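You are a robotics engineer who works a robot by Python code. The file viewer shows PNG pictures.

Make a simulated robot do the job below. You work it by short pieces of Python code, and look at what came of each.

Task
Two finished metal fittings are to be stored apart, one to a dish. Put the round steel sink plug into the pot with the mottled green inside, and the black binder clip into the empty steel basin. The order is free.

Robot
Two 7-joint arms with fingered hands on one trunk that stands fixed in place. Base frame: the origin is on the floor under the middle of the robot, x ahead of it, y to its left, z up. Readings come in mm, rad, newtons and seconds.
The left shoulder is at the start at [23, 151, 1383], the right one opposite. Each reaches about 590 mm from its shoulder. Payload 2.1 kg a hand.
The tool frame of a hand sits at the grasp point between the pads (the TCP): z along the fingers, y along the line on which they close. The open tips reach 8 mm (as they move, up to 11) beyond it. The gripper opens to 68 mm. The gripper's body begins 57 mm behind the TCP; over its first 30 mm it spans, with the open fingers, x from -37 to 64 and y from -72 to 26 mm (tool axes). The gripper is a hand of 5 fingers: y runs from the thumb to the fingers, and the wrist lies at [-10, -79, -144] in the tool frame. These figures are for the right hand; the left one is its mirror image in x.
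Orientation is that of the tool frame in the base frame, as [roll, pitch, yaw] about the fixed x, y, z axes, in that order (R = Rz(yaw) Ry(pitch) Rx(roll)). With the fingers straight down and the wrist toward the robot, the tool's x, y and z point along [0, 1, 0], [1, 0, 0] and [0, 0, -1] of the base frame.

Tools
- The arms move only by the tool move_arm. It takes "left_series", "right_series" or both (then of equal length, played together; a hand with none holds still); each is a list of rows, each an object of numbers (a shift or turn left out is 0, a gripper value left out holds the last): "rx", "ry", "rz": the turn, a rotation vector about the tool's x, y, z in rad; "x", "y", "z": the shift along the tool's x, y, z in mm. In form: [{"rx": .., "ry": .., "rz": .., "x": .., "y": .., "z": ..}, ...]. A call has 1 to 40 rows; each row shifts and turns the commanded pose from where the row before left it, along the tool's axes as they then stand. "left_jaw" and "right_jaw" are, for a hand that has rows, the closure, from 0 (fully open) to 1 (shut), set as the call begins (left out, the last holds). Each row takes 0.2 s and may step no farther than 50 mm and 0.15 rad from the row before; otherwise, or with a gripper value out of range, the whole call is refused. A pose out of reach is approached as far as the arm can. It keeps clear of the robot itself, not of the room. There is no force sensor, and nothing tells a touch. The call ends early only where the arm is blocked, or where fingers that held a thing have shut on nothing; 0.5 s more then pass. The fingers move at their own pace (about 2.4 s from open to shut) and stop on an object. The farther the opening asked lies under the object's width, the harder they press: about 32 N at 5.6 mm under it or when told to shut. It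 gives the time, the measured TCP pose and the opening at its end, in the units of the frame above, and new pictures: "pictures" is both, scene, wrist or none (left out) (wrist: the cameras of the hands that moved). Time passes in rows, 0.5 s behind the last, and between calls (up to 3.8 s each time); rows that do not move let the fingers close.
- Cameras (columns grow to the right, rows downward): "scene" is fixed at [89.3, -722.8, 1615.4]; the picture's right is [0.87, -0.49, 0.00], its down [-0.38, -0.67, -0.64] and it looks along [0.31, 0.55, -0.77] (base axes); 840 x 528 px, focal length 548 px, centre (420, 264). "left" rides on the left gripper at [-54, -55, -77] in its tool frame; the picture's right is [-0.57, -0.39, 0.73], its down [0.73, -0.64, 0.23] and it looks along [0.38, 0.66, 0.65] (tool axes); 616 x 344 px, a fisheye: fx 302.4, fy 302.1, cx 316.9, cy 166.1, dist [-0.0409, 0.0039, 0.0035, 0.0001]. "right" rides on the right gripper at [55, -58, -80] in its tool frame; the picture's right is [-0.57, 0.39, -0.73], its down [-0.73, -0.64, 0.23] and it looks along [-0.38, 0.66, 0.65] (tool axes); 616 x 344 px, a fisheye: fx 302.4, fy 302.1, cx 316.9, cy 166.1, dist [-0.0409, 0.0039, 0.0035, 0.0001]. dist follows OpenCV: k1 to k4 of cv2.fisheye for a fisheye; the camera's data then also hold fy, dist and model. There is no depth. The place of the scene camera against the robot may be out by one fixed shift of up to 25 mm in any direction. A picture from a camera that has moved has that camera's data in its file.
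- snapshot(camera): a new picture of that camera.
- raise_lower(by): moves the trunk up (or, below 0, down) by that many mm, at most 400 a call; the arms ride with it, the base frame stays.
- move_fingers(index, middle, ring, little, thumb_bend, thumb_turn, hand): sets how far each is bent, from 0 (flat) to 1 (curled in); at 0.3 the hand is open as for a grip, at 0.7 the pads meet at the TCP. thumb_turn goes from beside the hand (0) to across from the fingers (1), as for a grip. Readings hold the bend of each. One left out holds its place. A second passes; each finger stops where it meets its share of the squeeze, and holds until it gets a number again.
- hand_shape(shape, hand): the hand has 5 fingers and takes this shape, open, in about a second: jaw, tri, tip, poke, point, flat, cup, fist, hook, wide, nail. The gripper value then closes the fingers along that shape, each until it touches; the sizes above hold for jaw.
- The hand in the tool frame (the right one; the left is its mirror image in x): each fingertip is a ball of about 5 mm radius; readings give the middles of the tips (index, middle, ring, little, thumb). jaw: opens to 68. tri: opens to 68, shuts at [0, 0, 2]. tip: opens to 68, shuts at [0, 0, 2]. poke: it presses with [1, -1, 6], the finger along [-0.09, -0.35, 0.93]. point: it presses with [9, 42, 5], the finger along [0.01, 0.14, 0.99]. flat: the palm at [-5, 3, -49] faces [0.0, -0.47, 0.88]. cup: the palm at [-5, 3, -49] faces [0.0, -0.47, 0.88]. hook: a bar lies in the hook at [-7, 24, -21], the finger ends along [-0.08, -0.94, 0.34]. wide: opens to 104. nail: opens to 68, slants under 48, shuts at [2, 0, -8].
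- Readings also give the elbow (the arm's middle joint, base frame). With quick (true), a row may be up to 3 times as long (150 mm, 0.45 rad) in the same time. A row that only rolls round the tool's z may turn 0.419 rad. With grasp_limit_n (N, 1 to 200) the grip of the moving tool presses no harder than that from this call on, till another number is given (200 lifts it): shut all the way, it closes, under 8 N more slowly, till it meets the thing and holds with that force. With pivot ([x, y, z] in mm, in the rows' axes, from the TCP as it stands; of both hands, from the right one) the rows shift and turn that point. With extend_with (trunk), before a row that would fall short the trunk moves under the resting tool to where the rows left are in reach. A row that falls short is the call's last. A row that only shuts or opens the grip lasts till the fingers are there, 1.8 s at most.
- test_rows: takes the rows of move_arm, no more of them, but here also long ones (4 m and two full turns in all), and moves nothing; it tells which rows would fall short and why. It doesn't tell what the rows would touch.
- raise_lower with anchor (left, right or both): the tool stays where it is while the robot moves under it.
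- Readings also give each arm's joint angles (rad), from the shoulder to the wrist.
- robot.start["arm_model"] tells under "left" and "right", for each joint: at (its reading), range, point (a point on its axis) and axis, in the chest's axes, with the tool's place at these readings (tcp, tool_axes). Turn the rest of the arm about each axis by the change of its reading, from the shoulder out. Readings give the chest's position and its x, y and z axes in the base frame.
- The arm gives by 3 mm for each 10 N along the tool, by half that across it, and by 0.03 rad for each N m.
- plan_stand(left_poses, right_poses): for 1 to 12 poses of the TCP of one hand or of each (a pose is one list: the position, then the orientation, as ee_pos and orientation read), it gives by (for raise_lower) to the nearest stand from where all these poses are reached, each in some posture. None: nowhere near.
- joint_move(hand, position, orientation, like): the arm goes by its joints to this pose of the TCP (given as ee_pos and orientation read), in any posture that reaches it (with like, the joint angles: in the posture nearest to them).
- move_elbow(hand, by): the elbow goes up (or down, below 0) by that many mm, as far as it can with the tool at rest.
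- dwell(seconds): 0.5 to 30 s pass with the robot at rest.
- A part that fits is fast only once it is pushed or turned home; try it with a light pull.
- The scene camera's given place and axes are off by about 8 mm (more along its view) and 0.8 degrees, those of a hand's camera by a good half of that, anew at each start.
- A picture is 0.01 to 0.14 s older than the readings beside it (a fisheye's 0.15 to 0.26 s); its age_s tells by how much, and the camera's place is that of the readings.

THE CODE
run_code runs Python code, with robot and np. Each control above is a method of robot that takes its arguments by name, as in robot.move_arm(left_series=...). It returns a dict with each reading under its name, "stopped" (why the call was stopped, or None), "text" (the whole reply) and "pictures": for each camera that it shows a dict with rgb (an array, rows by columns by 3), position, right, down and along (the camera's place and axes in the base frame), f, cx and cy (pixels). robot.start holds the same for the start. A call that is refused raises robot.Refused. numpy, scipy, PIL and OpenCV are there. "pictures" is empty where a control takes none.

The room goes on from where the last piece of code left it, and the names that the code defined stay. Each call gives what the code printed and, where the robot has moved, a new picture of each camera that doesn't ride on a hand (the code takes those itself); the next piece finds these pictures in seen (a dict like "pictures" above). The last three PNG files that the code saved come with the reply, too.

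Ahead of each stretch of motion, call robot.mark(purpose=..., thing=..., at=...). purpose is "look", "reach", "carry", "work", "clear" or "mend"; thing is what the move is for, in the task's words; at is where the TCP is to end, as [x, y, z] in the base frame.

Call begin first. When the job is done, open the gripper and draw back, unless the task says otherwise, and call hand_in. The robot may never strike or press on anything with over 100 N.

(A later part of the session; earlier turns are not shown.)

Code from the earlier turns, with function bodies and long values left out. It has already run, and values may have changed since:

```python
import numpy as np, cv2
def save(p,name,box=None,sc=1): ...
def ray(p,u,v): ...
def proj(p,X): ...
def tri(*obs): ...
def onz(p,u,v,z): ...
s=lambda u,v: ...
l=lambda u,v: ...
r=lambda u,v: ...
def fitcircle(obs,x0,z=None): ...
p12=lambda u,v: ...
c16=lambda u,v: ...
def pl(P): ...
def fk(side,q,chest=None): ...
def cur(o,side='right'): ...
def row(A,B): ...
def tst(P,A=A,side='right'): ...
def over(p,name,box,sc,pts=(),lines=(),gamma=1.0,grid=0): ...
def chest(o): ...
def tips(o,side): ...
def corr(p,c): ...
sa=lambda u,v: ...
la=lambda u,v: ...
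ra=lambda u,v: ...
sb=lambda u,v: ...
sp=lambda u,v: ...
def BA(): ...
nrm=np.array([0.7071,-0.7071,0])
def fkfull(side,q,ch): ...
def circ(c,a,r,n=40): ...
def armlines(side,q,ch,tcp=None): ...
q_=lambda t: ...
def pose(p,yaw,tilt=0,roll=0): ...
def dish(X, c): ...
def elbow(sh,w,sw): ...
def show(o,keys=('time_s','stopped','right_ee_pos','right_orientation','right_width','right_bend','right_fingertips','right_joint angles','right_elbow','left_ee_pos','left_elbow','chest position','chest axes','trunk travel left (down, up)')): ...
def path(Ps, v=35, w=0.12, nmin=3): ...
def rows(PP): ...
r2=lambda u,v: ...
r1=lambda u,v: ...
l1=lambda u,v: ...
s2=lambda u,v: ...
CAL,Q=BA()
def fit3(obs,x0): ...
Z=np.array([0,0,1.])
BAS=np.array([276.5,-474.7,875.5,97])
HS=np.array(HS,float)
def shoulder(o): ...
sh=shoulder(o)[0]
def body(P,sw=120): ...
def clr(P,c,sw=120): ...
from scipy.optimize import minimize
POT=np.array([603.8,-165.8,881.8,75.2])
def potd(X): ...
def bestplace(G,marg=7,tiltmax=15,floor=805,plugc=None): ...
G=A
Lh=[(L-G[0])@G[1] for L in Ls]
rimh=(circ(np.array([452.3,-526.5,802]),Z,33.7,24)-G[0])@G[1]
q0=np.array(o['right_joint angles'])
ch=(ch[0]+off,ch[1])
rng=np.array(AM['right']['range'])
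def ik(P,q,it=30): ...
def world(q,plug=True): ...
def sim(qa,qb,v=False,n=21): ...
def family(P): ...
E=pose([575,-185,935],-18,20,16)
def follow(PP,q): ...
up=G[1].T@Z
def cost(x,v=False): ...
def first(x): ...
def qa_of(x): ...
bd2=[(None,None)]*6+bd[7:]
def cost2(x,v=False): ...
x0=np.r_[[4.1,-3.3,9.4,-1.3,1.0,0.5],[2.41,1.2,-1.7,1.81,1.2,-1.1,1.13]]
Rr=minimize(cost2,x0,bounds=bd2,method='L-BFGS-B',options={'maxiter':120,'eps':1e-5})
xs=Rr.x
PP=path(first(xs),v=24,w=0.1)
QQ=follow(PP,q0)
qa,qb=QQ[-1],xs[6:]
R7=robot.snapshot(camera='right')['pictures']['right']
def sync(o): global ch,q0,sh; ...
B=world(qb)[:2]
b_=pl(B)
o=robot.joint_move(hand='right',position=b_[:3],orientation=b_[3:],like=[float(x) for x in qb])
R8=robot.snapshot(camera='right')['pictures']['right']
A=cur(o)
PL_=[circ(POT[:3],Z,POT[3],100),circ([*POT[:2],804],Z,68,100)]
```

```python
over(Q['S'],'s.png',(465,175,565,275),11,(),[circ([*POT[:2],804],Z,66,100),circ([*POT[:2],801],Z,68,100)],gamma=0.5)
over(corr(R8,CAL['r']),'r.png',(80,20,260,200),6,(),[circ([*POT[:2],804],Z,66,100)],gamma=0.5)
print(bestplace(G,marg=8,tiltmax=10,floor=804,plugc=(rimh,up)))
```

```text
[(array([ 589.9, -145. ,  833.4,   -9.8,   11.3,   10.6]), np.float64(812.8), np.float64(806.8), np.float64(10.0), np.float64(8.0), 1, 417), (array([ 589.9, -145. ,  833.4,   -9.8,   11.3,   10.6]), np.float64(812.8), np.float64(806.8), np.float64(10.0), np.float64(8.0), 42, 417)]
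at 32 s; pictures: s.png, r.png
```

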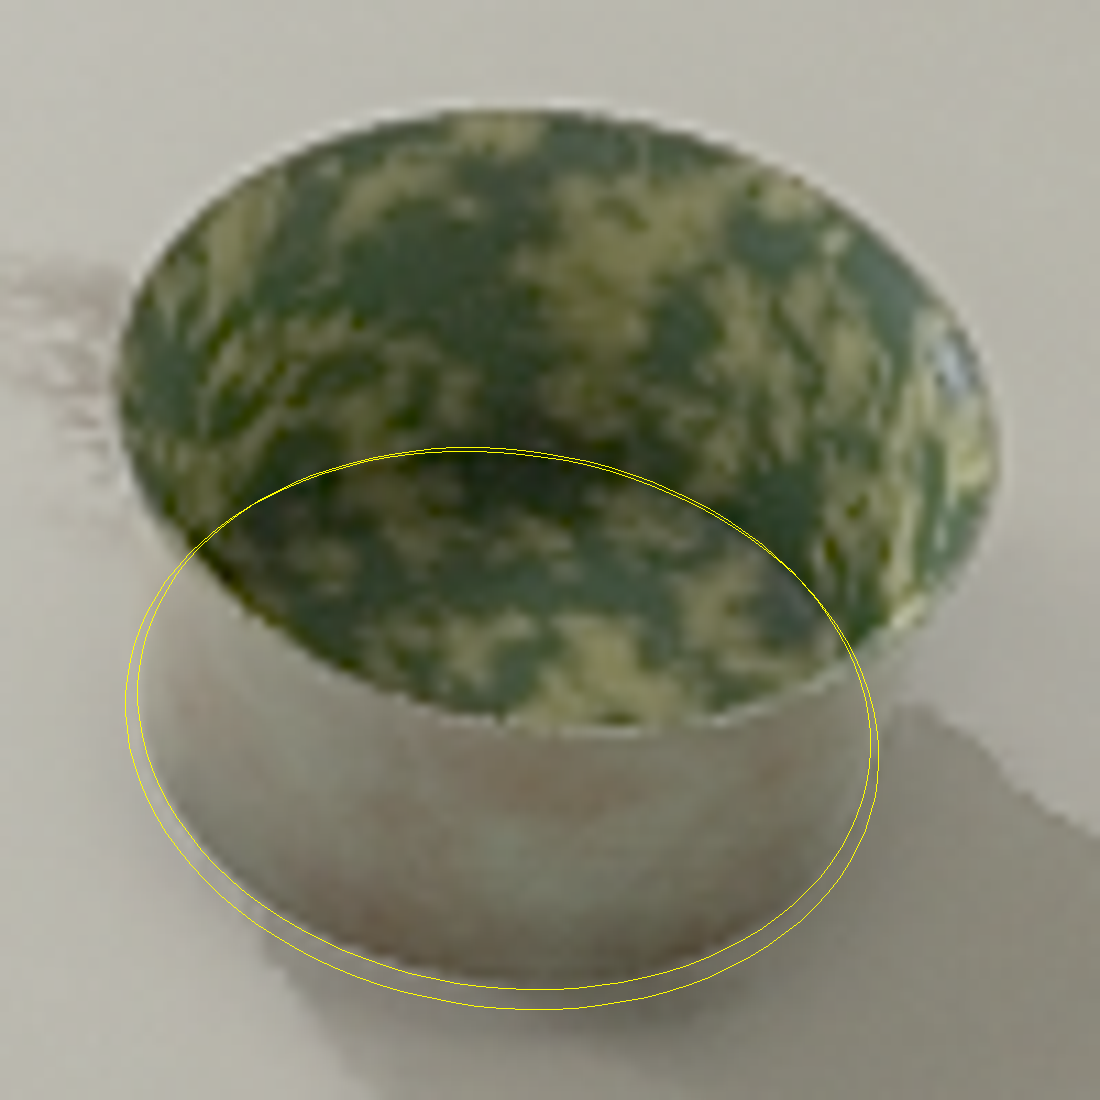

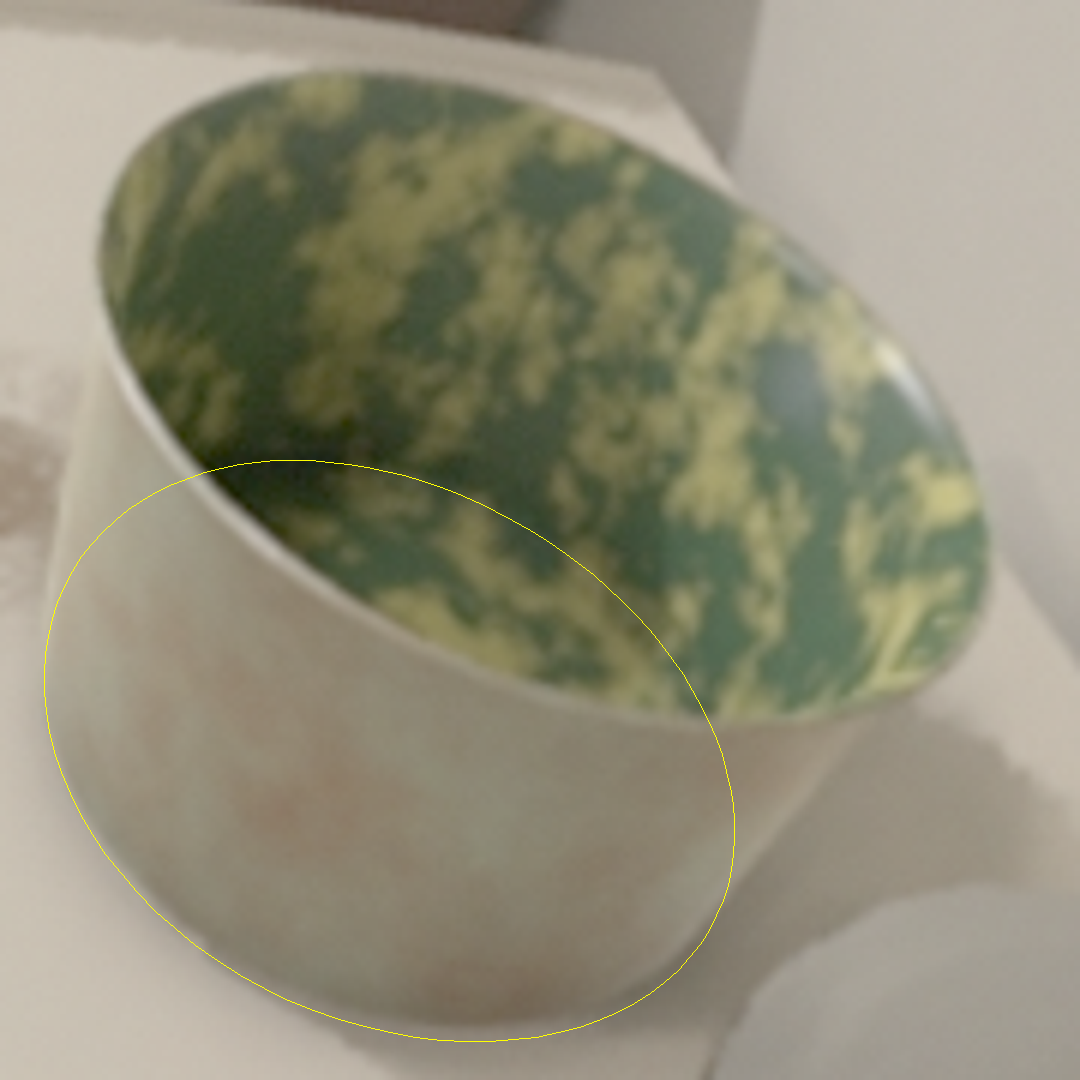

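```python
A=cur(o);PO=(-10,12,10.5)
PP=path([A,pose([545,-175,938],-14,20,14),pose([586,-151,912],-11,18,13),pose([591,-148,875],-10,14,11),pose([591,-147.5,841],*PO)],v=20,w=0.09)
for P in PP: print(P[0].round(),clr(P,POT),potd(P[0]+rimh@P[1].T).min().round())
rr=rows(PP);t=robot.test_rows(right_series=rr)['text'];print(t)
if 'fall short' not in t:
    o=robot.move_arm(right_series=rr);show(o);o9=o;sync(o)
    S9=robot.snapshot(camera='scene')['pictures']['scene'];R9=robot.snapshot(camera='right')['pictures']['right']
    A=cur(o)
    over(corr(R9,CAL['r']),'r.png',(0,0,616,344),2.5,np.vstack([tips(o,'right')]),[A[0]+Lh[0]@A[1].T]+PL_,gamma=0.7)
    over(corr(S9,CAL['s']),'s.png',(400,120,580,280),7,tips(o,'right'),[A[0]+Lh[0]@A[1].T]+PL_[:1],gamma=0.7)
    for dz in (0,5,8,10,12,15): P=(A[0]-dz*Z,A[1]);print(dz,clr(P,POT),(P[0]+rimh@P[1].T)[:,2].min().round(1))
```

```text
[ 437. -239.  950.] (np.float64(109.3), 11, np.float64(286.6)) 86.0
[ 441. -237.  950.] (np.float64(106.2), 11, np.float64(289.1)) 82.0
[ 449. -232.  950.] (np.float64(99.3), 11, np.float64(294.6)) 75.0
[ 461. -225.  949.] (np.float64(89.4), 11, np.float64(303.4)) 64.0
[ 477. -215.  948.] (np.float64(77.7), 11, np.float64(315.4)) 52.0
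[ 494. -205.  946.] (np.float64(67.3), 12, np.float64(329.3)) 43.0
[ 512. -195.  944.] (np.float64(59.0), 4, np.float64(343.2)) 38.0
[ 528. -185.  941.] (np.float64(48.1), 4, np.float64(357.3)) 34.0
[ 545. -175.  938.] (np.float64(41.6), 4, np.float64(371.3)) 30.0
[ 563. -164.  931.] (np.float64(38.5), 4, np.float64(388.5)) 25.0
[ 580. -154.  920.] (np.float64(37.4), 4, np.float64(403.5)) 22.0
[ 588. -150.  906.] (np.float64(33.4), 4, np.float64(410.7)) 20.0
[ 591. -148.  885.] (np.float64(25.2), 3, np.float64(415.1)) 16.0
[ 591. -148.  867.] (np.float64(19.8), 1, np.float64(416.4)) 15.0
[ 591. -148.  853.] (np.float64(15.9), 1, np.float64(416.7)) 14.0
[ 591. -148.  845.] (np.float64(16.0), 1, np.float64(417.0)) 13.0
[ 591. -147.  841.] (np.float64(14.3), 42, np.float64(417.2)) 13.0
every row is in reach
right fingertips at the last pose, as now bent (base frame): [[605.0, -145.0, 841.0], [605.0, -155.0, 839.0], [578.0, -171.0, 878.0], [576.0, -178.0, 879.0], [581.0, -145.0, 835.0]]
time_s 35.8
stopped None
right_ee_pos [595.4, -149.8, 838.3]
right_orientation [2.923, -0.175, 1.44]
right_width 14.7
right_bend [0.63, 0.61, 1.0, 1.0, 0.62, 1.0]
right_fingertips [[5.0, 11.4, 2.3], [-6.2, 12.1, 3.5], [-17.4, -3.1, -42.5], [-23.3, -4.2, -46.3], [0.2, -13.2, 1.6]]
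right_joint angles [1.885, 0.283, -1.768, 0.525, 1.522, -0.74, 0.553]
right_elbow [278.5, -189.0, 951.1]
left_ee_pos [300.9, 71.9, 738.5]
left_elbow [103.2, 109.6, 714.6]
chest position [47.6, -0.3, 932.7]
chest axes [[0.9812, 0.0002, -0.1931], [0.0, 1.0, 0.0008], [0.1931, -0.0008, 0.9812]]
trunk travel left (down, up) [-171.0, 732.0]
0 (np.float64(10.0), 42, np.float64(419.1)) 811.7
5 (np.float64(5.3), 42, np.float64(418.7)) 806.7
8 (np.float64(2.9), 42, np.float64(418.6)) 803.7
10 (np.float64(1.6), 42, np.float64(418.5)) 801.7
12 (np.float64(0.8), 41, np.float64(418.4)) 799.7
15 (np.float64(-0.3), 44, np.float64(418.3)) 796.7
at 36 s; pictures: scene, r.png, s.png
```

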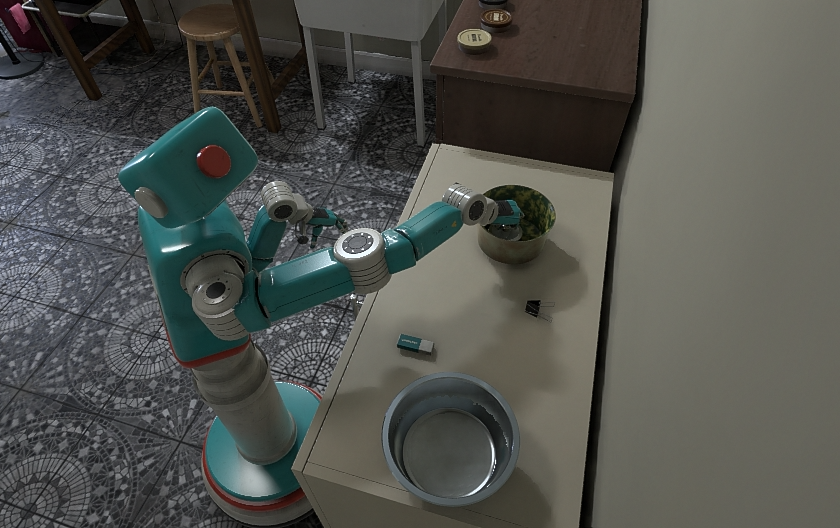

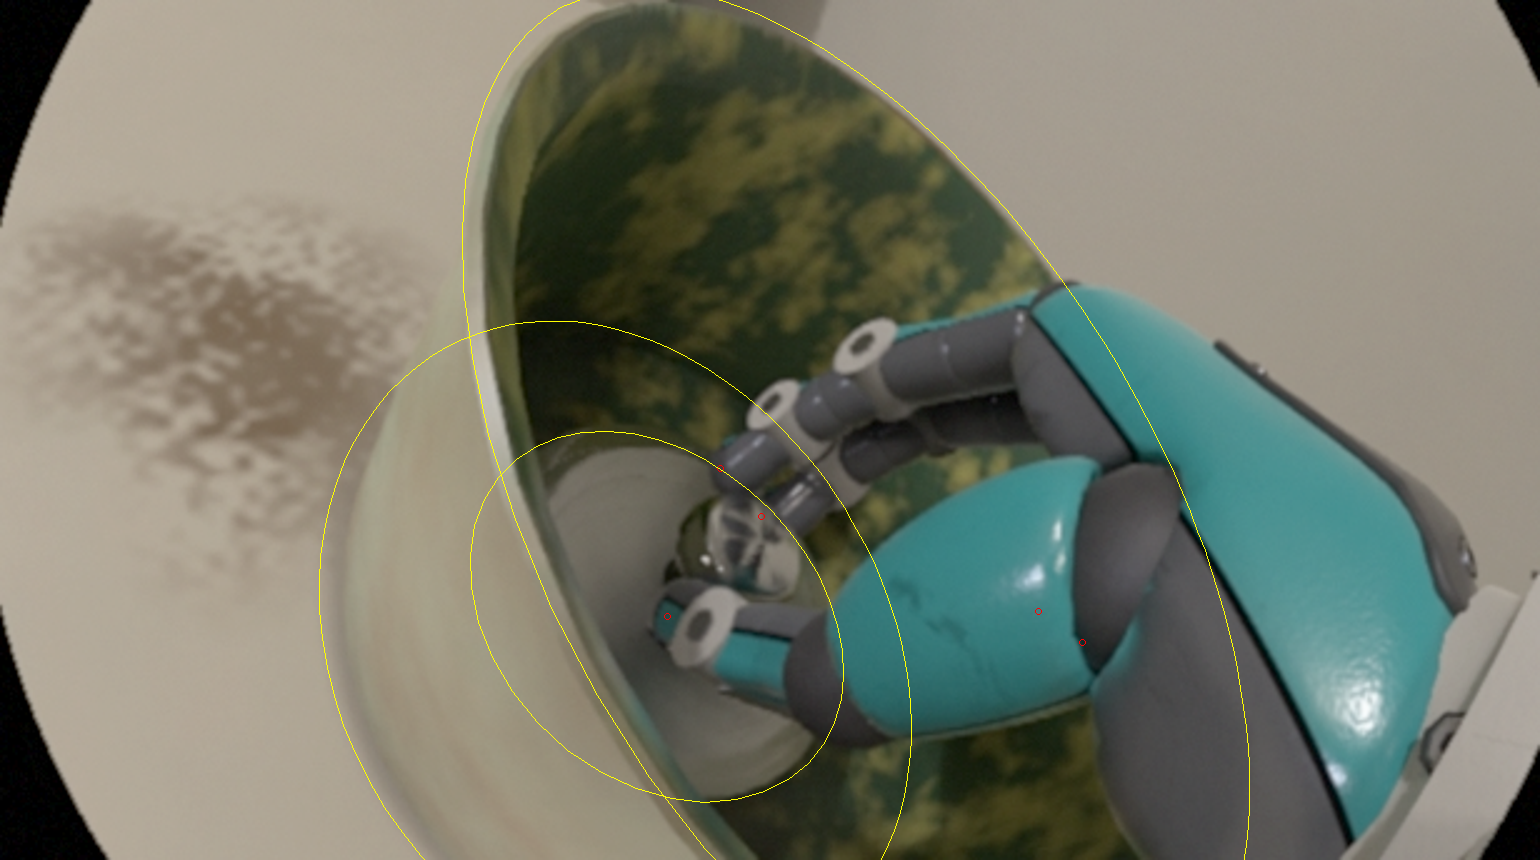

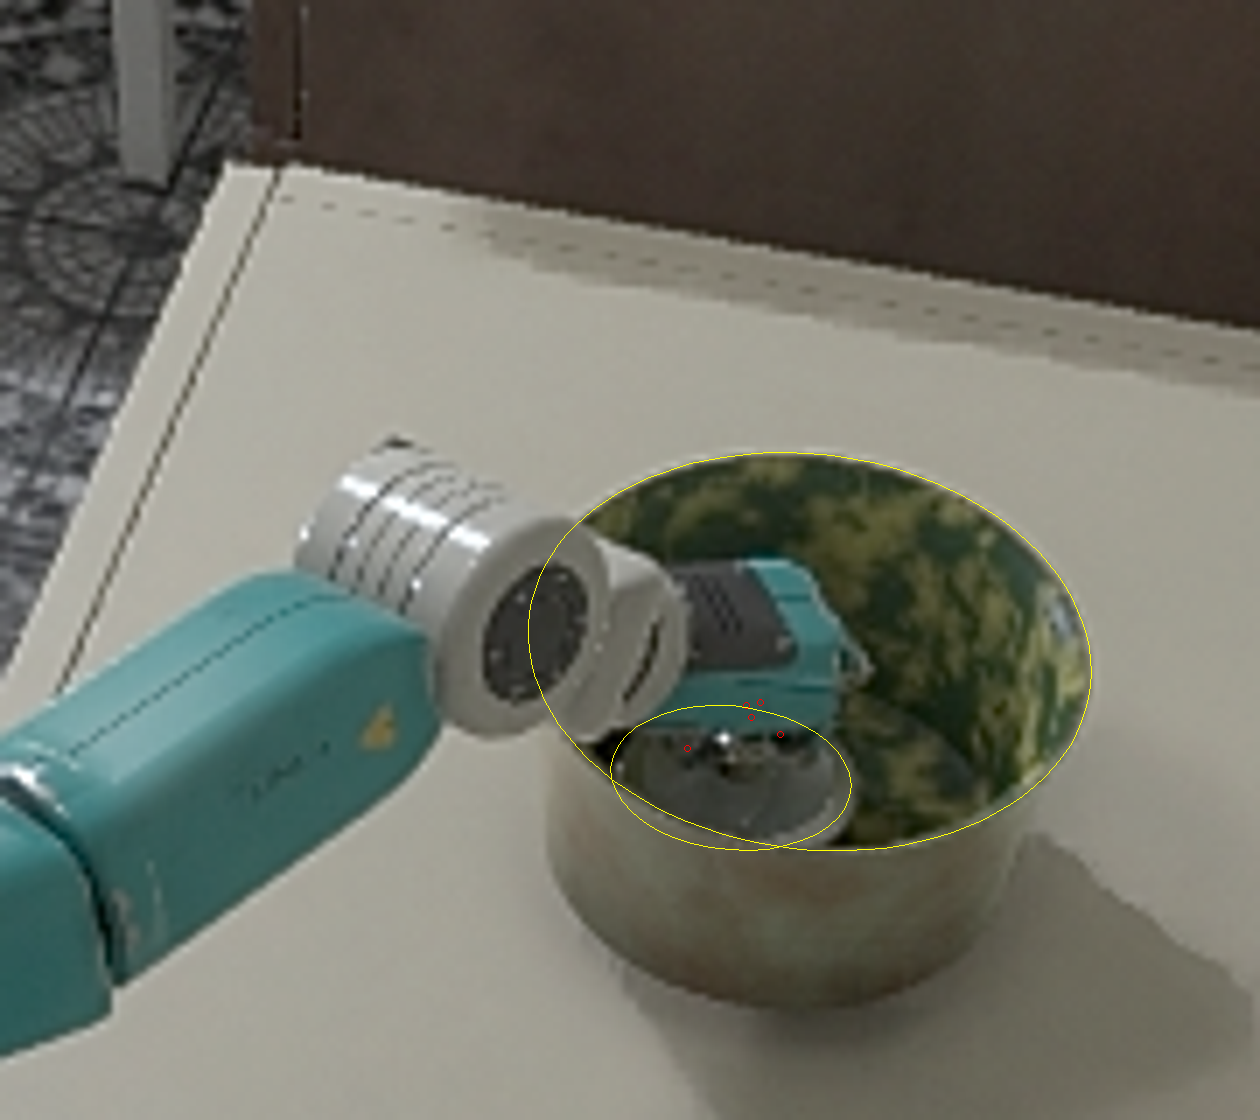

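```python
A=cur(o)
o=robot.move_arm(right_series=rows(path([A,(A[0]+[-0.5,1.5,-7],A[1])],nmin=2)))
print(o['right_ee_pos'],o['stopped'])
robot.mark(purpose='clear',thing='round steel sink plug',at=[588,-152,908])
o=robot.move_arm(right_series=[dict(x=0)],right_jaw=0.42);show(o);o10=o;sync(o)
R10=robot.snapshot(camera='right')['pictures']['right']
over(corr(R10,CAL['r']),'r.png',(150,100,450,344),4,np.vstack([tips(o,'right')]),gamma=0.7)
over(corr(R7,CAL['r']),'r1.png',(85,115,155,180),16,gamma=0.6)
over(corr(S9,CAL['s']),'s.png',(510,285,570,335),16,gamma=0.6)
```

```text
[594.0, -148.8, 832.7] None
time_s 38.4
stopped None
right_ee_pos [593.9, -148.5, 832.9]
right_orientation [2.923, -0.174, 1.438]
right_width 40.9
right_bend [0.47, 0.47, 0.96, 0.97, 0.44, 1.0]
right_fingertips [[6.0, 23.4, 3.0], [-4.8, 24.3, 3.7], [-16.6, -3.4, -38.3], [-25.2, -5.5, -41.9], [-0.5, -25.7, 1.5]]
right_joint angles [1.881, 0.304, -1.787, 0.581, 1.491, -0.726, 0.611]
right_elbow [277.1, -192.5, 948.8]
left_ee_pos [300.9, 72.0, 738.5]
left_elbow [103.2, 109.6, 714.6]
chest position [47.5, -0.2, 932.7]
chest axes [[0.9812, 0.0001, -0.1931], [0.0, 1.0, 0.0008], [0.1931, -0.0008, 0.9812]]
trunk travel left (down, up) [-171.0, 732.0]
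at 38 s; pictures: scene, r.png, r1.png, s.png
```

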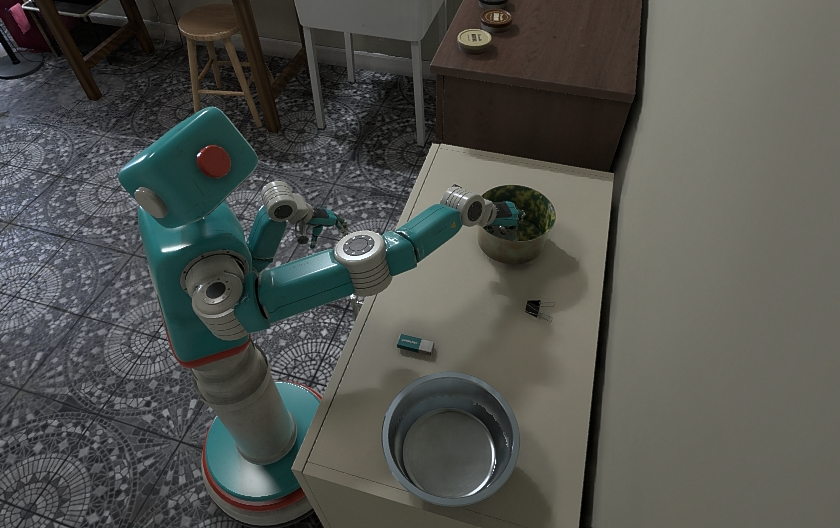

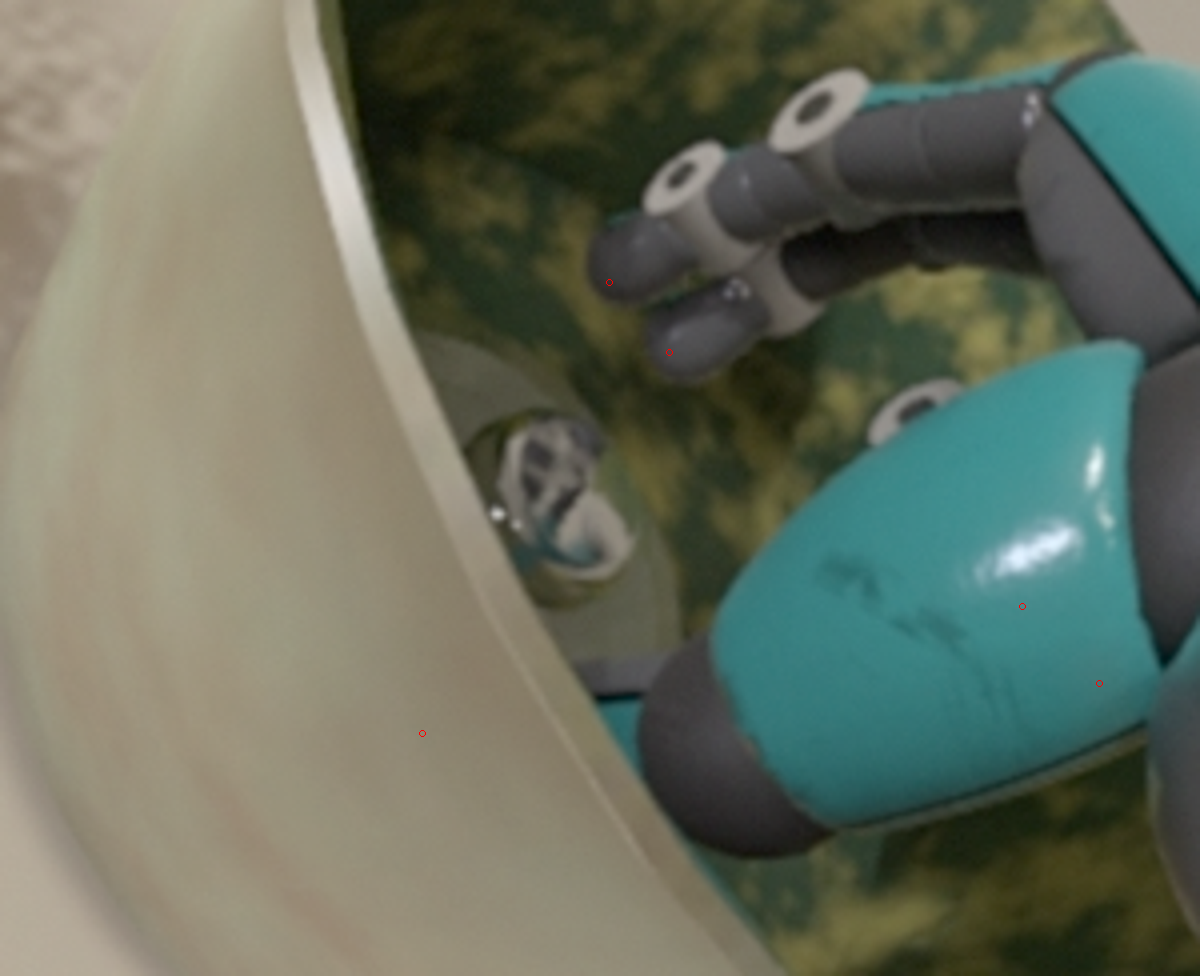

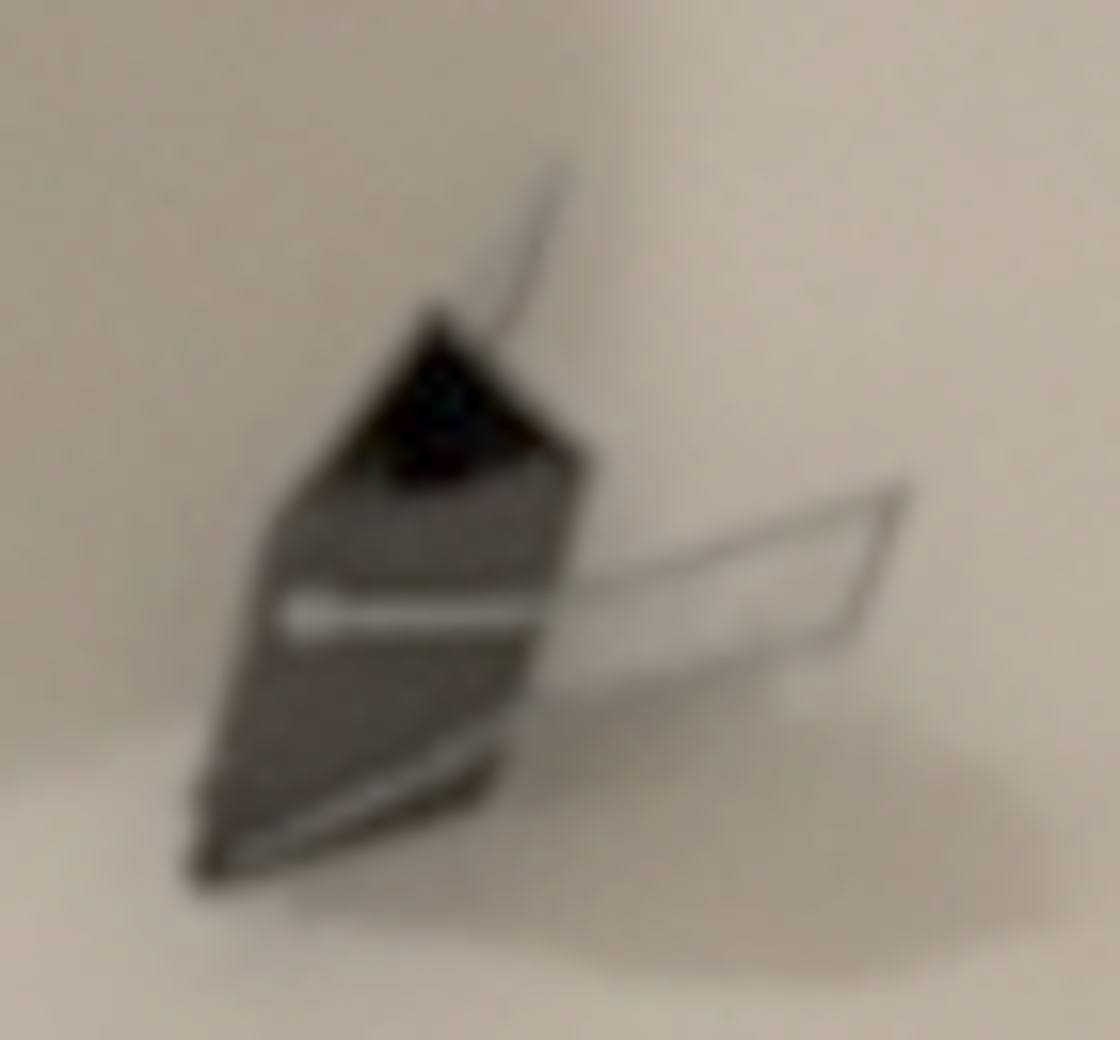

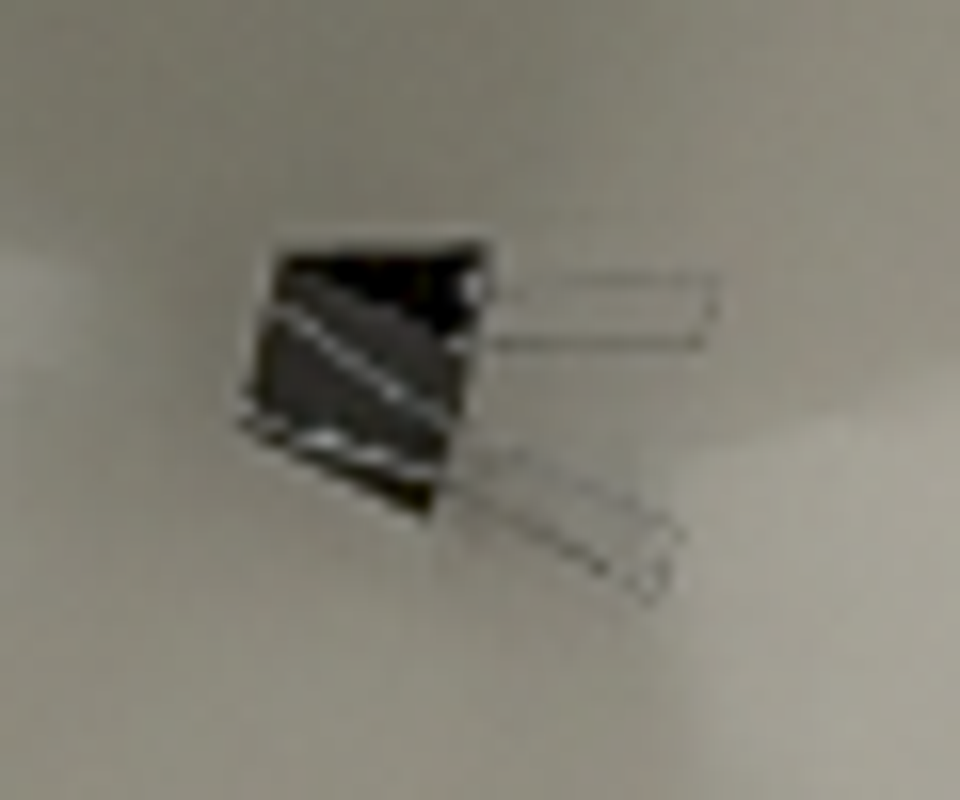

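```python
Q7=corr(R7,CAL['r']);a7=lambda u,v:(Q7,85+u/16,115+v/16);c16=lambda u,v:(Q['S'],510+u/16,285+v/16)
CP={}
for n,a_,b_ in [('mouth_top',(275,258),(278,520)),('mouth_bot',(240,425),(195,890)),('backL',(490,242),(437,305)),('backR',(475,340),(592,455)),('backR_bot',(430,520),(485,808)),('hL',(718,275),(565,160)),('hR',(685,535),(905,487)),('hRb',(660,605),(848,640))]:
    X,e=tri(c16(*a_),a7(*b_));CP[n]=X;print(n,X,e)
for tilt in (0,5,10,15,20):
  for roll in (-45,-30,-15,0,15,30,45):
    ok=[yaw for yaw in range(-160,80,5) if body(pose([538,-330,822],yaw,tilt,roll))[2]<=417]
    print(tilt,roll,(ok[0],ok[-1]) if ok else None,end=' | ')
  print()
```

```text
mouth_top [ 526.7 -320.8  834.9] [0.2, 0.2]
mouth_bot [ 527.1 -321.   802. ] [0.2, 0.2]
backL [ 548.1 -330.7  834. ] [0.5, 0.5]
backR [ 537.9 -341.1  834.6] [1.1, 1.1]
backR_bot [ 537.9 -341.7  801.3] [0.5, 0.5]
hL [ 572.9 -341.8  825. ] [0.1, 0.1]
hR [ 549.5 -366.8  823.6] [0.0, 0.0]
hRb [ 549.  -366.7  809.6] [0.2, 0.2]
0 -45 (-10, 65) | 0 -30 (-5, 40) | 0 -15 None | 0 0 None | 0 15 (-65, -40) | 0 30 (-100, -35) | 0 45 (-115, -35) | 
5 -45 (-15, 65) | 5 -30 (-15, 45) | 5 -15 (-20, 15) | 5 0 (-40, -15) | 5 15 (-75, -25) | 5 30 (-100, -25) | 5 45 (-115, -30) | 
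10 -45 (-15, 65) | 10 -30 (-25, 45) | 10 -15 (-35, 25) | 10 0 (-50, 0) | 10 15 (-75, -15) | 10 30 (-100, -20) | 10 45 (-115, -25) | 
15 -45 (-20, 65) | 15 -30 (-30, 50) | 15 -15 (-40, 25) | 15 0 (-60, 5) | 15 15 (-80, -5) | 15 30 (-100, -15) | 15 45 (-110, -25) | 
20 -45 (-25, 65) | 20 -30 (-35, 50) | 20 -15 (-45, 30) | 20 0 (-65, 10) | 20 15 (-80, 0) | 20 30 (-100, -15) | 20 45 (-110, -20) |
at 38 s; pictures: none, as the robot has not moved
```

```python
A=cur(o)
def basd(X):
    r=np.linalg.norm(X[:,:2]-BAS[:2],axis=1);z=X[:,2];P=np.c_[r,z];dm=np.full(len(X),1e9)
    for a_,b_ in (((0,803),(70,803)),((70,803),(88,875)),((88,875),(97,875))):
        a_=np.array(a_,float);v=np.array(b_)-a_;t=np.clip((P-a_)@v/(v@v),0,1);dm=np.minimum(dm,np.linalg.norm(P-a_-t[:,None]*v,axis=1))
    return dm
def world2(q):
    X,R,p,a=fkfull('right',q,ch)
    pts=np.vstack([X+HS[:,:3]@R.T,p[5]+(p[3]-p[5])*np.linspace(.15,1,8)[:,None],p[3],p[1]+(p[3]-p[1])*np.linspace(.4,.9,3)[:,None]]);rad=np.r_[HS[:,3],np.full(8,38),58,np.full(3,45)]
    n=pts@nrm;tt=pts@np.array([.7071,.7071,0])
    cab=np.sqrt(np.maximum(pts[:,2]-801,0)**2+np.maximum(310-n,0)**2+np.maximum(-228-tt,0)**2)
    return np.array([(basd(pts)-rad).min(),(potd(pts)-rad).min(),(cab-rad).min()]),p[3]
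def run(PP,q,v=False):
    QQ=follow(PP,q);err=max(np.linalg.norm(fkfull('right',k,ch)[0]-P[0]) for k,P in zip(QQ,PP));C=np.array([world2(k)[0] for k in QQ])
    QQ=np.array(QQ);mg=np.minimum(QQ-rng[:,0],rng[:,1]-QQ).min(0)
    if v:
        for k,P,c in zip(QQ,PP,C): print(P[0].round(),k.round(2),c.round(),world2(k)[1].round())
    return QQ[-1],dict(err=round(err),clr=C.min(0).round().tolist(),mg=round(mg.min(),2),j=int(mg.argmin())+1,step=round(np.abs(np.diff(QQ,axis=0)).max(),2),q=QQ[-1].round(2).tolist())
gp=np.array([538,-331.5,823])
for nm,g,bs in (('A',(42,3,-38),[(y,t,r_) for y in(-20,10,40) for t in (0,12) for r_ in(-25,-10)]),('C',(-112,3,42),[(y,t,r_) for y in(-140,-112,-85) for t in (0,) for r_ in(35,20)]),('B',(-44,9,0),[(y,t,0) for y in(-90,-45,0) for t in (-10,5)])):
    P1=path([A,pose([588,-152,905],-10,17,10),pose([565,-240,912],(g[0]-10)/2,14,(g[2]+10)/2),pose(gp+[-8,6,45],*g),pose(gp,*g)],v=12,w=0.05)
    q1,r_=run(P1,q0);print(nm,r_)
    for b_ in bs:
        for bp in ([300,-475],[285,-505]):
            P2=path([P1[-1],pose(gp+[-10,0,35],*g),pose([390,-420,925],*((np.array(g)+2*np.array(b_))/3)),pose(bp+[905],*b_),pose(bp+[830],*b_)],v=14,w=0.05)
            print('   ',b_,bp,run(P2,q1)[1])
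```

```text
[300, -475] {'err': 0, 'clr': [-8.0, 65.0, 12.0], 'mg': np.float64(0.53), 'j': 1, 'step': np.float64(0.11), 'q': [2.35, 1.94, -1.89, 1.92, 0.79, -1.17, 0.29]}
    (-20, 12, -25) [285, -505] {'err': 0, 'clr': [-11.0, 65.0, 12.0], 'mg': np.float64(0.51), 'j': 1, 'step': np.float64(0.11), 'q': [2.39, 1.98, -1.87, 1.8, 0.86, -1.11, 0.11]}
    (-20, 12, -10) [300, -475] {'err': 0, 'clr': [-2.0, 65.0, 12.0], 'mg': np.float64(0.51), 'j': 1, 'step': np.float64(0.09), 'q': [2.39, 1.96, -1.84, 1.77, 1.11, -1.1, 0.14]}
    (-20, 12, -10) [285, -505] {'err': 0, 'clr': [5.0, 65.0, 12.0], 'mg': np.float64(0.49), 'j': 1, 'step': np.float64(0.09), 'q': [2.42, 1.97, -1.82, 1.62, 1.19, -1.08, -0.05]}
    (10, 0, -25) [300, -475] {'err': 0, 'clr': [-8.0, 65.0, 12.0], 'mg': np.float64(0.5), 'j': 1, 'step': np.float64(0.06), 'q': [2.38, 1.88, -1.81, 1.65, 1.34, -1.17, -0.56]}
    (10, 0, -25) [285, -505] {'err': 0, 'clr': [-5.0, 65.0, 12.0], 'mg': np.float64(0.48), 'j': 1, 'step': np.float64(0.06), 'q': [2.41, 1.89, -1.8, 1.49, 1.4, -1.18, -0.74]}
    (10, 0, -10) [300, -475] {'err': 0, 'clr': [15.0, 65.0, 12.0], 'mg': np.float64(0.45), 'j': 6, 'step': np.float64(0.05), 'q': [2.36, 1.77, -1.8, 1.36, 1.62, -1.27, -0.66]}
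    (10, 0, -10) [285, -505] {'err': 0, 'clr': [17.0, 65.0, 12.0], 'mg': np.float64(0.41), 'j': 6, 'step': np.float64(0.06), 'q': [2.37, 1.73, -1.78, 1.15, 1.67, -1.31, -0.84]}
    (10, 12, -25) [300, -475] {'err': 0, 'clr': [-17.0, 65.0, 12.0], 'mg': np.float64(0.56), 'j': 2, 'step': np.float64(0.06), 'q': [2.36, 2.01, -1.81, 1.71, 1.42, -0.96, -0.6]}
    (10, 12, -25) [285, -505] {'err': 0, 'clr': [-17.0, 65.0, 12.0], 'mg': np.float64(0.54), 'j': 1, 'step': np.float64(0.06), 'q': [2.4, 2.0, -1.79, 1.54, 1.52, -0.99, -0.8]}
    (10, 12, -10) [300, -475] {'err': 0, 'clr': [-2.0, 65.0, 12.0], 'mg': np.float64(0.56), 'j': 1, 'step': np.float64(0.05), 'q': [2.35, 1.89, -1.79, 1.43, 1.74, -1.1, -0.73]}
    (10, 12, -10) [285, -505] {'err': 0, 'clr': [-1.0, 65.0, 12.0], 'mg': np.float64(0.53), 'j': 1, 'step': np.float64(0.05), 'q': [2.37, 1.86, -1.78, 1.21, 1.81, -1.17, -0.92]}
    (40, 0, -25) [300, -475] {'err': 0, 'clr': [-7.0, 65.0, 12.0], 'mg': np.float64(0.45), 'j': 6, 'step': np.float64(0.05), 'q': [2.29, 1.8, -1.76, 1.31, 1.85, -1.26, -1.35]}
    (40, 0, -25) [285, -505] {'err': 0, 'clr': [-8.0, 65.0, 12.0], 'mg': np.float64(0.37), 'j': 6, 'step': np.float64(0.06), 'q': [2.3, 1.75, -1.74, 1.08, 1.9, -1.34, -1.53]}
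    (40, 0, -10) [300, -475] {'err': 0, 'clr': [17.0, 65.0, 12.0], 'mg': np.float64(0.24), 'j': 6, 'step': np.float64(0.06), 'q': [2.17, 1.57, -1.71, 0.91, 2.01, -1.49, -1.4]}
    (40, 0, -10) [285, -505] {'err': 21, 'clr': [12.0, 65.0, 12.0], 'mg': np.float64(0.01), 'j': 6, 'step': np.float64(0.59), 'q': [1.5, 1.24, 0.05, 0.4, 0.9, -1.86, -1.71]}
    (40, 12, -25) [300, -475] {'err': 0, 'clr': [-17.0, 65.0, 12.0], 'mg': np.float64(0.55), 'j': 6, 'step': np.float64(0.05), 'q': [2.26, 1.84, -1.78, 1.24, 2.1, -1.18, -1.49]}
    (40, 12, -25) [285, -505] {'err': 0, 'clr': [-12.0, 65.0, 12.0], 'mg': np.float64(0.43), 'j': 6, 'step': np.float64(0.07), 'q': [2.25, 1.77, -1.76, 0.97, 2.17, -1.3, -1.66]}
    (40, 12, -10) [300, -475] {'err': 0, 'clr': [0.0, 65.0, 12.0], 'mg': np.float64(0.26), 'j': 6, 'step': np.float64(0.08), 'q': [2.06, 1.59, -1.68, 0.8, 2.28, -1.46, -1.53]}
    (40, 12, -10) [285, -505] {'err': 20, 'clr': [2.0, 65.0, 12.0], 'mg': np.float64(0.0), 'j': 4, 'step': np.float64(0.7), 'q': [1.48, 1.32, -0.1, 0.32, 1.27, -1.86, -1.74]}
C {'err': 0, 'clr': [107.0, 5.0, 11.0], 'mg': np.float64(0.42), 'j': 7, 'step': np.float64(0.15), 'q': [1.9, 0.45, -2.06, 0.7, 0.99, -1.36, 2.58]}
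    (-140, 0, 35) [300, -475] {'err': 5, 'clr': [2.0, 31.0, 11.0], 'mg': np.float64(0.0), 'j': 6, 'step': np.float64(0.08), 'q': [2.74, 1.5, -2.54, 1.73, 0.81, -1.88, 2.71]}
    (-140, 0, 35) [285, -505] {'err': 0, 'clr': [15.0, 31.0, 11.0], 'mg': np.float64(0.01), 'j': 6, 'step': np.float64(0.07), 'q': [2.56, 1.61, -2.28, 1.66, 0.7, -1.84, 2.55]}
    (-140, 0, 20) [300, -475] {'err': 1, 'clr': [16.0, 31.0, 11.0], 'mg': np.float64(0.0), 'j': 6, 'step': np.float64(0.09), 'q': [2.64, 1.36, -2.48, 1.48, 1.08, -1.86, 2.51]}
    (-140, 0, 20) [285, -505] {'err': 0, 'clr': [16.0, 31.0, 11.0], 'mg': np.float64(0.0), 'j': 6, 'step': np.float64(0.06), 'q': [2.52, 1.46, -2.27, 1.4, 0.94, -1.86, 2.35]}
    (-112, 0, 35) [300, -475] {'err': 0, 'clr': [7.0, 31.0, 11.0], 'mg': np.float64(0.16), 'j': 6, 'step': np.float64(0.08), 'q': [2.64, 1.86, -2.19, 1.93, 0.59, -1.66, 2.12]}
    (-112, 0, 35) [285, -505] {'err': 0, 'clr': [13.0, 31.0, 11.0], 'mg': np.float64(0.2), 'j': 1, 'step': np.float64(0.08), 'q': [2.68, 1.93, -2.14, 1.84, 0.56, -1.59, 1.95]}
    (-112, 0, 20) [300, -475] {'err': 0, 'clr': [16.0, 31.0, 11.0], 'mg': np.float64(0.07), 'j': 6, 'step': np.float64(0.07), 'q': [2.62, 1.67, -2.21, 1.73, 0.79, -1.77, 2.0]}
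    (-112, 0, 20) [285, -505] {'err': 0, 'clr': [14.0, 31.0, 11.0], 'mg': np.float64(0.13), 'j': 6, 'step': np.float64(0.07), 'q': [2.67, 1.74, -2.19, 1.64, 0.73, -1.71, 1.84]}
    (-85, 0, 35) [300, -475] {'err': 0, 'clr': [10.0, 31.0, 10.0], 'mg': np.float64(0.21), 'j': 1, 'step': np.float64(0.1), 'q': [2.69, 2.06, -2.04, 1.89, 0.77, -1.36, 1.48]}
    (-85, 0, 35) [285, -505] {'err': 0, 'clr': [6.0, 31.0, 7.0], 'mg': np.float64(0.19), 'j': 1, 'step': np.float64(0.11), 'q': [2.73, 2.09, -1.99, 1.76, 0.81, -1.32, 1.31]}
    (-85, 0, 20) [300, -475] {'err': 0, 'clr': [16.0, 31.0, 11.0], 'mg': np.float64(0.19), 'j': 1, 'step': np.float64(0.09), 'q': [2.69, 1.88, -2.1, 1.79, 0.81, -1.55, 1.43]}
    (-85, 0, 20) [285, -505] {'err': 0, 'clr': [8.0, 31.0, 11.0], 'mg': np.float64(0.16), 'j': 1, 'step': np.float64(0.1), 'q': [2.73, 1.91, -2.06, 1.67, 0.8, -1.5, 1.27]}
B {'err': 0, 'clr': [89.0, 5.0, 11.0], 'mg': np.float64(0.53), 'j': 3, 'step': np.float64(0.05), 'q': [1.99, 0.61, -2.03, 0.74, 1.26, -1.0, 1.07]}
    (-90, -10, 0) [300, -475] {'err': 0, 'clr': [15.0, 20.0, 11.0], 'mg': np.float64(0.14), 'j': 6, 'step': np.float64(0.06), 'q': [2.61, 1.52, -2.2, 1.39, 1.1, -1.7, 1.35]}
    (-90, -10, 0) [285, -505] {'err': 0, 'clr': [5.0, 20.0, 11.0], 'mg': np.float64(0.2), 'j': 6, 'step': np.float64(0.06), 'q': [2.64, 1.54, -2.21, 1.26, 1.07, -1.65, 1.2]}
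    (-90, 5, 0) [300, -475] {'err': 0, 'clr': [17.0, 20.0, 11.0], 'mg': np.float64(0.12), 'j': 6, 'step': np.float64(0.07), 'q': [2.66, 1.58, -2.29, 1.64, 0.83, -1.74, 1.5]}
    (-90, 5, 0) [285, -505] {'err': 0, 'clr': [12.0, 20.0, 11.0], 'mg': np.float64(0.15), 'j': 1, 'step': np.float64(0.06), 'q': [2.71, 1.65, -2.28, 1.54, 0.77, -1.69, 1.35]}
    (-45, -10, 0) [300, -475] {'err': 0, 'clr': [15.0, 20.0, 11.0], 'mg': np.float64(0.22), 'j': 1, 'step': np.float64(0.06), 'q': [2.64, 1.66, -2.09, 1.41, 1.2, -1.5, 0.5]}
    (-45, -10, 0) [285, -505] {'err': 0, 'clr': [4.0, 20.0, 11.0], 'mg': np.float64(0.2), 'j': 1, 'step': np.float64(0.06), 'q': [2.66, 1.66, -2.08, 1.25, 1.21, -1.47, 0.33]}
    (-45, 5, 0) [300, -475] {'err': 0, 'clr': [17.0, 20.0, 11.0], 'mg': np.float64(0.17), 'j': 1, 'step': np.float64(0.07), 'q': [2.72, 1.88, -2.08, 1.72, 0.94, -1.41, 0.58]}
    (-45, 5, 0) [285, -505] {'err': 0, 'clr': [12.0, 20.0, 11.0], 'mg': np.float64(0.14), 'j': 1, 'step': np.float64(0.07), 'q': [2.76, 1.91, -2.04, 1.58, 0.95, -1.38, 0.41]}
    (0, -10, 0) [300, -475] {'err': 0, 'clr': [11.0, 20.0, 11.0], 'mg': np.float64(0.34), 'j': 1, 'step': np.float64(0.1), 'q': [2.49, 1.59, -1.98, 1.12, 1.63, -1.43, -0.48]}
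    (0, -10, 0) [285, -505] {'err': 0, 'clr': [9.0, 20.0, 11.0], 'mg': np.float64(0.34), 'j': 6, 'step': np.float64(0.1), 'q': [2.44, 1.53, -1.95, 0.86, 1.69, -1.45, -0.68]}
    (0, 5, 0) [300, -475] {'err': 0, 'clr': [17.0, 20.0, 11.0], 'mg': np.float64(0.27), 'j': 1, 'step': np.float64(0.1), 'q': [2.62, 1.81, -1.97, 1.31, 1.62, -1.29, -0.5]}
    (0, 5, 0) [285, -505] {'err': 0, 'clr': [14.0, 20.0, 11.0], 'mg': np.float64(0.25), 'j': 1, 'step': np.float64(0.1), 'q': [2.62, 1.76, -1.96, 1.08, 1.67, -1.33, -0.68]}
at 38 s; pictures: none, as the robot has not moved
```

```python
A=cur(o);g=(43,3,-35);gp=np.array([534.9,-328.6,826])
P0_=path([A,pose([593,-149,868],-9,14,9),pose([585,-165,910],-5,17,3)],v=18,w=0.09)
P1=path([A,pose([593,-149,868],-9,14,9),pose([585,-165,910],-5,17,3),pose([558,-250,910],18,13,-18),pose(gp+[-2,4,42],*g),pose(gp+[0,0,20],*g),pose(gp,*g)],v=20,w=0.11)
q1,r_=run(P1,q0,True);print(r_)
rr=rows(P1);t=robot.test_rows(right_series=rr)['text'];print(len(rr),t)
```

```text
[ 594. -148.  833.] [ 1.88  0.3  -1.79  0.58  1.49 -0.73  0.61] [140.   5.  20.] [ 281. -194.  948.]
[ 594. -149.  836.] [ 1.89  0.31 -1.79  0.58  1.49 -0.73  0.61] [140.   7.  23.] [ 281. -194.  950.]
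[ 594. -149.  843.] [ 1.9   0.31 -1.79  0.59  1.49 -0.74  0.61] [141.  13.  30.] [ 280. -194.  953.]
[ 594. -149.  854.] [ 1.93  0.31 -1.78  0.59  1.49 -0.76  0.6 ] [143.  16.  40.] [ 280. -195.  958.]
[ 593. -149.  868.] [ 1.96  0.31 -1.78  0.6   1.49 -0.78  0.59] [146.  20.  54.] [ 279. -195.  965.]
[ 591. -153.  889.] [ 2.01  0.32 -1.78  0.61  1.49 -0.82  0.55] [149.  26.  75.] [ 276. -196.  975.]
[ 587. -161.  908.] [ 2.06  0.35 -1.79  0.66  1.48 -0.84  0.52] [148.  35.  93.] [ 272. -204.  985.]
[ 582. -173.  910.] [ 2.08  0.41 -1.8   0.73  1.47 -0.84  0.46] [139.  32.  95.] [ 268. -216.  988.]
[ 576. -191.  910.] [ 2.09  0.48 -1.79  0.79  1.48 -0.84  0.33] [128.  22.  95.] [ 263. -230.  989.]
[ 570. -212.  910.] [ 2.1   0.55 -1.79  0.83  1.5  -0.84  0.17] [118.  14.  96.] [ 256. -245.  988.]
[ 563. -234.  910.] [ 2.1   0.61 -1.78  0.85  1.53 -0.85  0.01] [108.  22.  96.] [ 250. -257.  987.]
[ 557. -253.  910.] [ 2.1   0.66 -1.76  0.86  1.56 -0.86 -0.16] [101.  22.  97.] [ 244. -267.  986.]
[ 550. -272.  906.] [ 2.09  0.73 -1.74  0.89  1.6  -0.85 -0.34] [91. 28. 94.] [ 238. -279.  982.]
[ 543. -291.  899.] [ 2.07  0.79 -1.72  0.91  1.64 -0.84 -0.52] [80. 40. 87.] [ 230. -290.  976.]
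[ 537. -308.  888.] [ 2.04  0.85 -1.7   0.92  1.69 -0.83 -0.7 ] [70. 46. 77.] [ 224. -300.  969.]
[ 533. -321.  875.] [ 2.    0.89 -1.67  0.92  1.73 -0.82 -0.88] [61. 53. 64.] [ 220. -305.  962.]
[ 533. -327.  862.] [ 1.95  0.9  -1.66  0.91  1.76 -0.8  -0.98] [56. 58. 50.] [ 220. -307.  956.]
[ 535. -329.  846.] [ 1.91  0.9  -1.66  0.9   1.77 -0.76 -1.  ] [51. 63. 35.] [ 221. -307.  949.]
[ 535. -329.  836.] [ 1.88  0.91 -1.66  0.91  1.77 -0.73 -1.  ] [47. 64. 25.] [ 220. -308.  944.]
[ 535. -329.  829.] [ 1.86  0.91 -1.66  0.92  1.77 -0.71 -1.  ] [45. 64. 18.] [ 220. -309.  941.]
[ 535. -329.  826.] [ 1.86  0.91 -1.66  0.92  1.77 -0.7  -1.  ] [44. 64. 15.] [ 220. -309.  940.]
{'err': 0, 'clr': [44.0, 5.0, 15.0], 'mg': np.float64(0.55), 'j': 4, 'step': np.float64(0.18), 'q': [1.86, 0.91, -1.66, 0.92, 1.77, -0.7, -1.0]}
20 every row is in reach
right fingertips at the last pose, as now bent (base frame): [[549.0, -308.0, 821.0], [555.0, -315.0, 828.0], [524.0, -325.0, 867.0], [525.0, -329.0, 875.0], [516.0, -345.0, 823.0]]
at 38 s; pictures: scene
```

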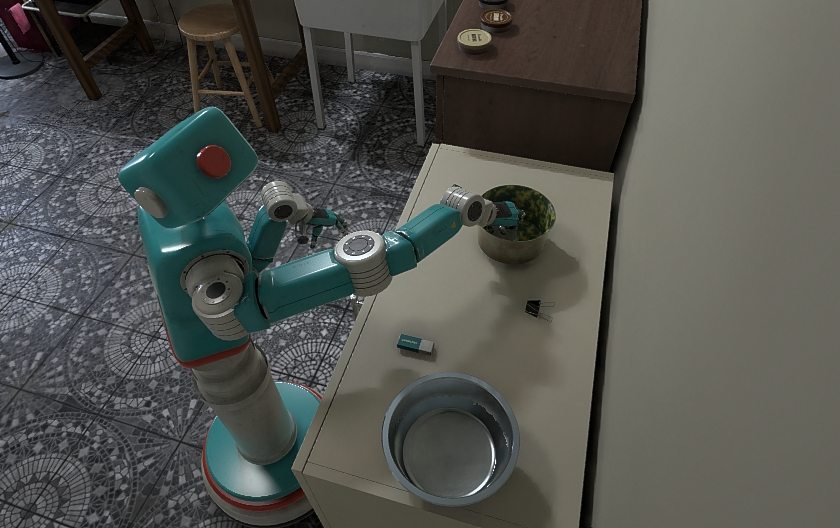

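```python
top=pose([584,-160,912],-6,18,4)
o=robot.move_arm(right_series=rows(path([A,pose([592,-149,868],-9,14,9),top],v=20)));print(o['right_ee_pos'],o['stopped'])
if o['stopped'] is None:
    robot.mark(purpose='reach',thing='black binder clip',at=[float(x) for x in gp])
    A=cur(o)
    P1=path([A,pose([570,-210,919],8,16,-10),pose([555,-260,914],22,12,-21),pose(gp+[-2,4,42],*g),pose(gp+[0,0,20],*g),pose(gp+[0,0,1],*g)],v=21,w=0.11)
    o=robot.move_arm(right_series=rows(P1),right_jaw=0.5);show(o);o11=o;sync(o)
    R11=robot.snapshot(camera='right')['pictures']['right'];S11=robot.snapshot(camera='scene')['pictures']['scene']
    CL=[[CP[k] for k in('mouth_top','backL','backR','mouth_top','mouth_bot','backR_bot','backR')],[CP['hR'],CP['hRb']],[CP['hL'],CP['hL']-14*Z]]
    over(corr(R11,CAL['r']),'r.png',(150,100,450,344),4,np.vstack([tips(o,'right'),cur(o)[0]]),CL,gamma=0.7)
    over(corr(S11,CAL['s']),'s.png',(420,170,600,360),6,tips(o,'right'),PL_[:1],gamma=0.7);print(tips(o,'right'))
```

```text
[583.5, -158.6, 912.0] None
time_s 44.8
stopped None
right_ee_pos [533.8, -327.2, 828.5]
right_orientation [3.074, 0.609, 2.287]
right_width 33.7
right_bend [0.5, 0.5, 0.95, 0.96, 0.51, 1.0]
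right_fingertips [[6.2, 20.9, 2.5], [-4.7, 22.8, 2.1], [-17.0, -3.8, -36.7], [-23.6, -5.0, -41.3], [-0.1, -22.4, 1.8]]
right_joint angles [1.871, 0.918, -1.679, 0.939, 1.775, -0.695, -0.997]
right_elbow [212.4, -311.3, 943.1]
left_ee_pos [300.9, 71.7, 738.6]
left_elbow [103.1, 110.5, 713.7]
chest position [46.6, -2.9, 932.0]
chest axes [[0.9813, 0.0003, -0.1925], [0.0, 1.0, 0.0018], [0.1925, -0.0017, 0.9813]]
trunk travel left (down, up) [-171.0, 732.0]
[[ 546.72425198 -310.03035031  824.06526886]
 [ 553.80530498 -315.31973634  830.73318336]
 [ 524.56955093 -326.14524194  868.04764589]
 [ 525.2929625  -329.27325475  875.52107961]
 [ 518.33040792 -343.28239395  825.84324902]]
at 45 s; pictures: scene, r.png, s.png
```

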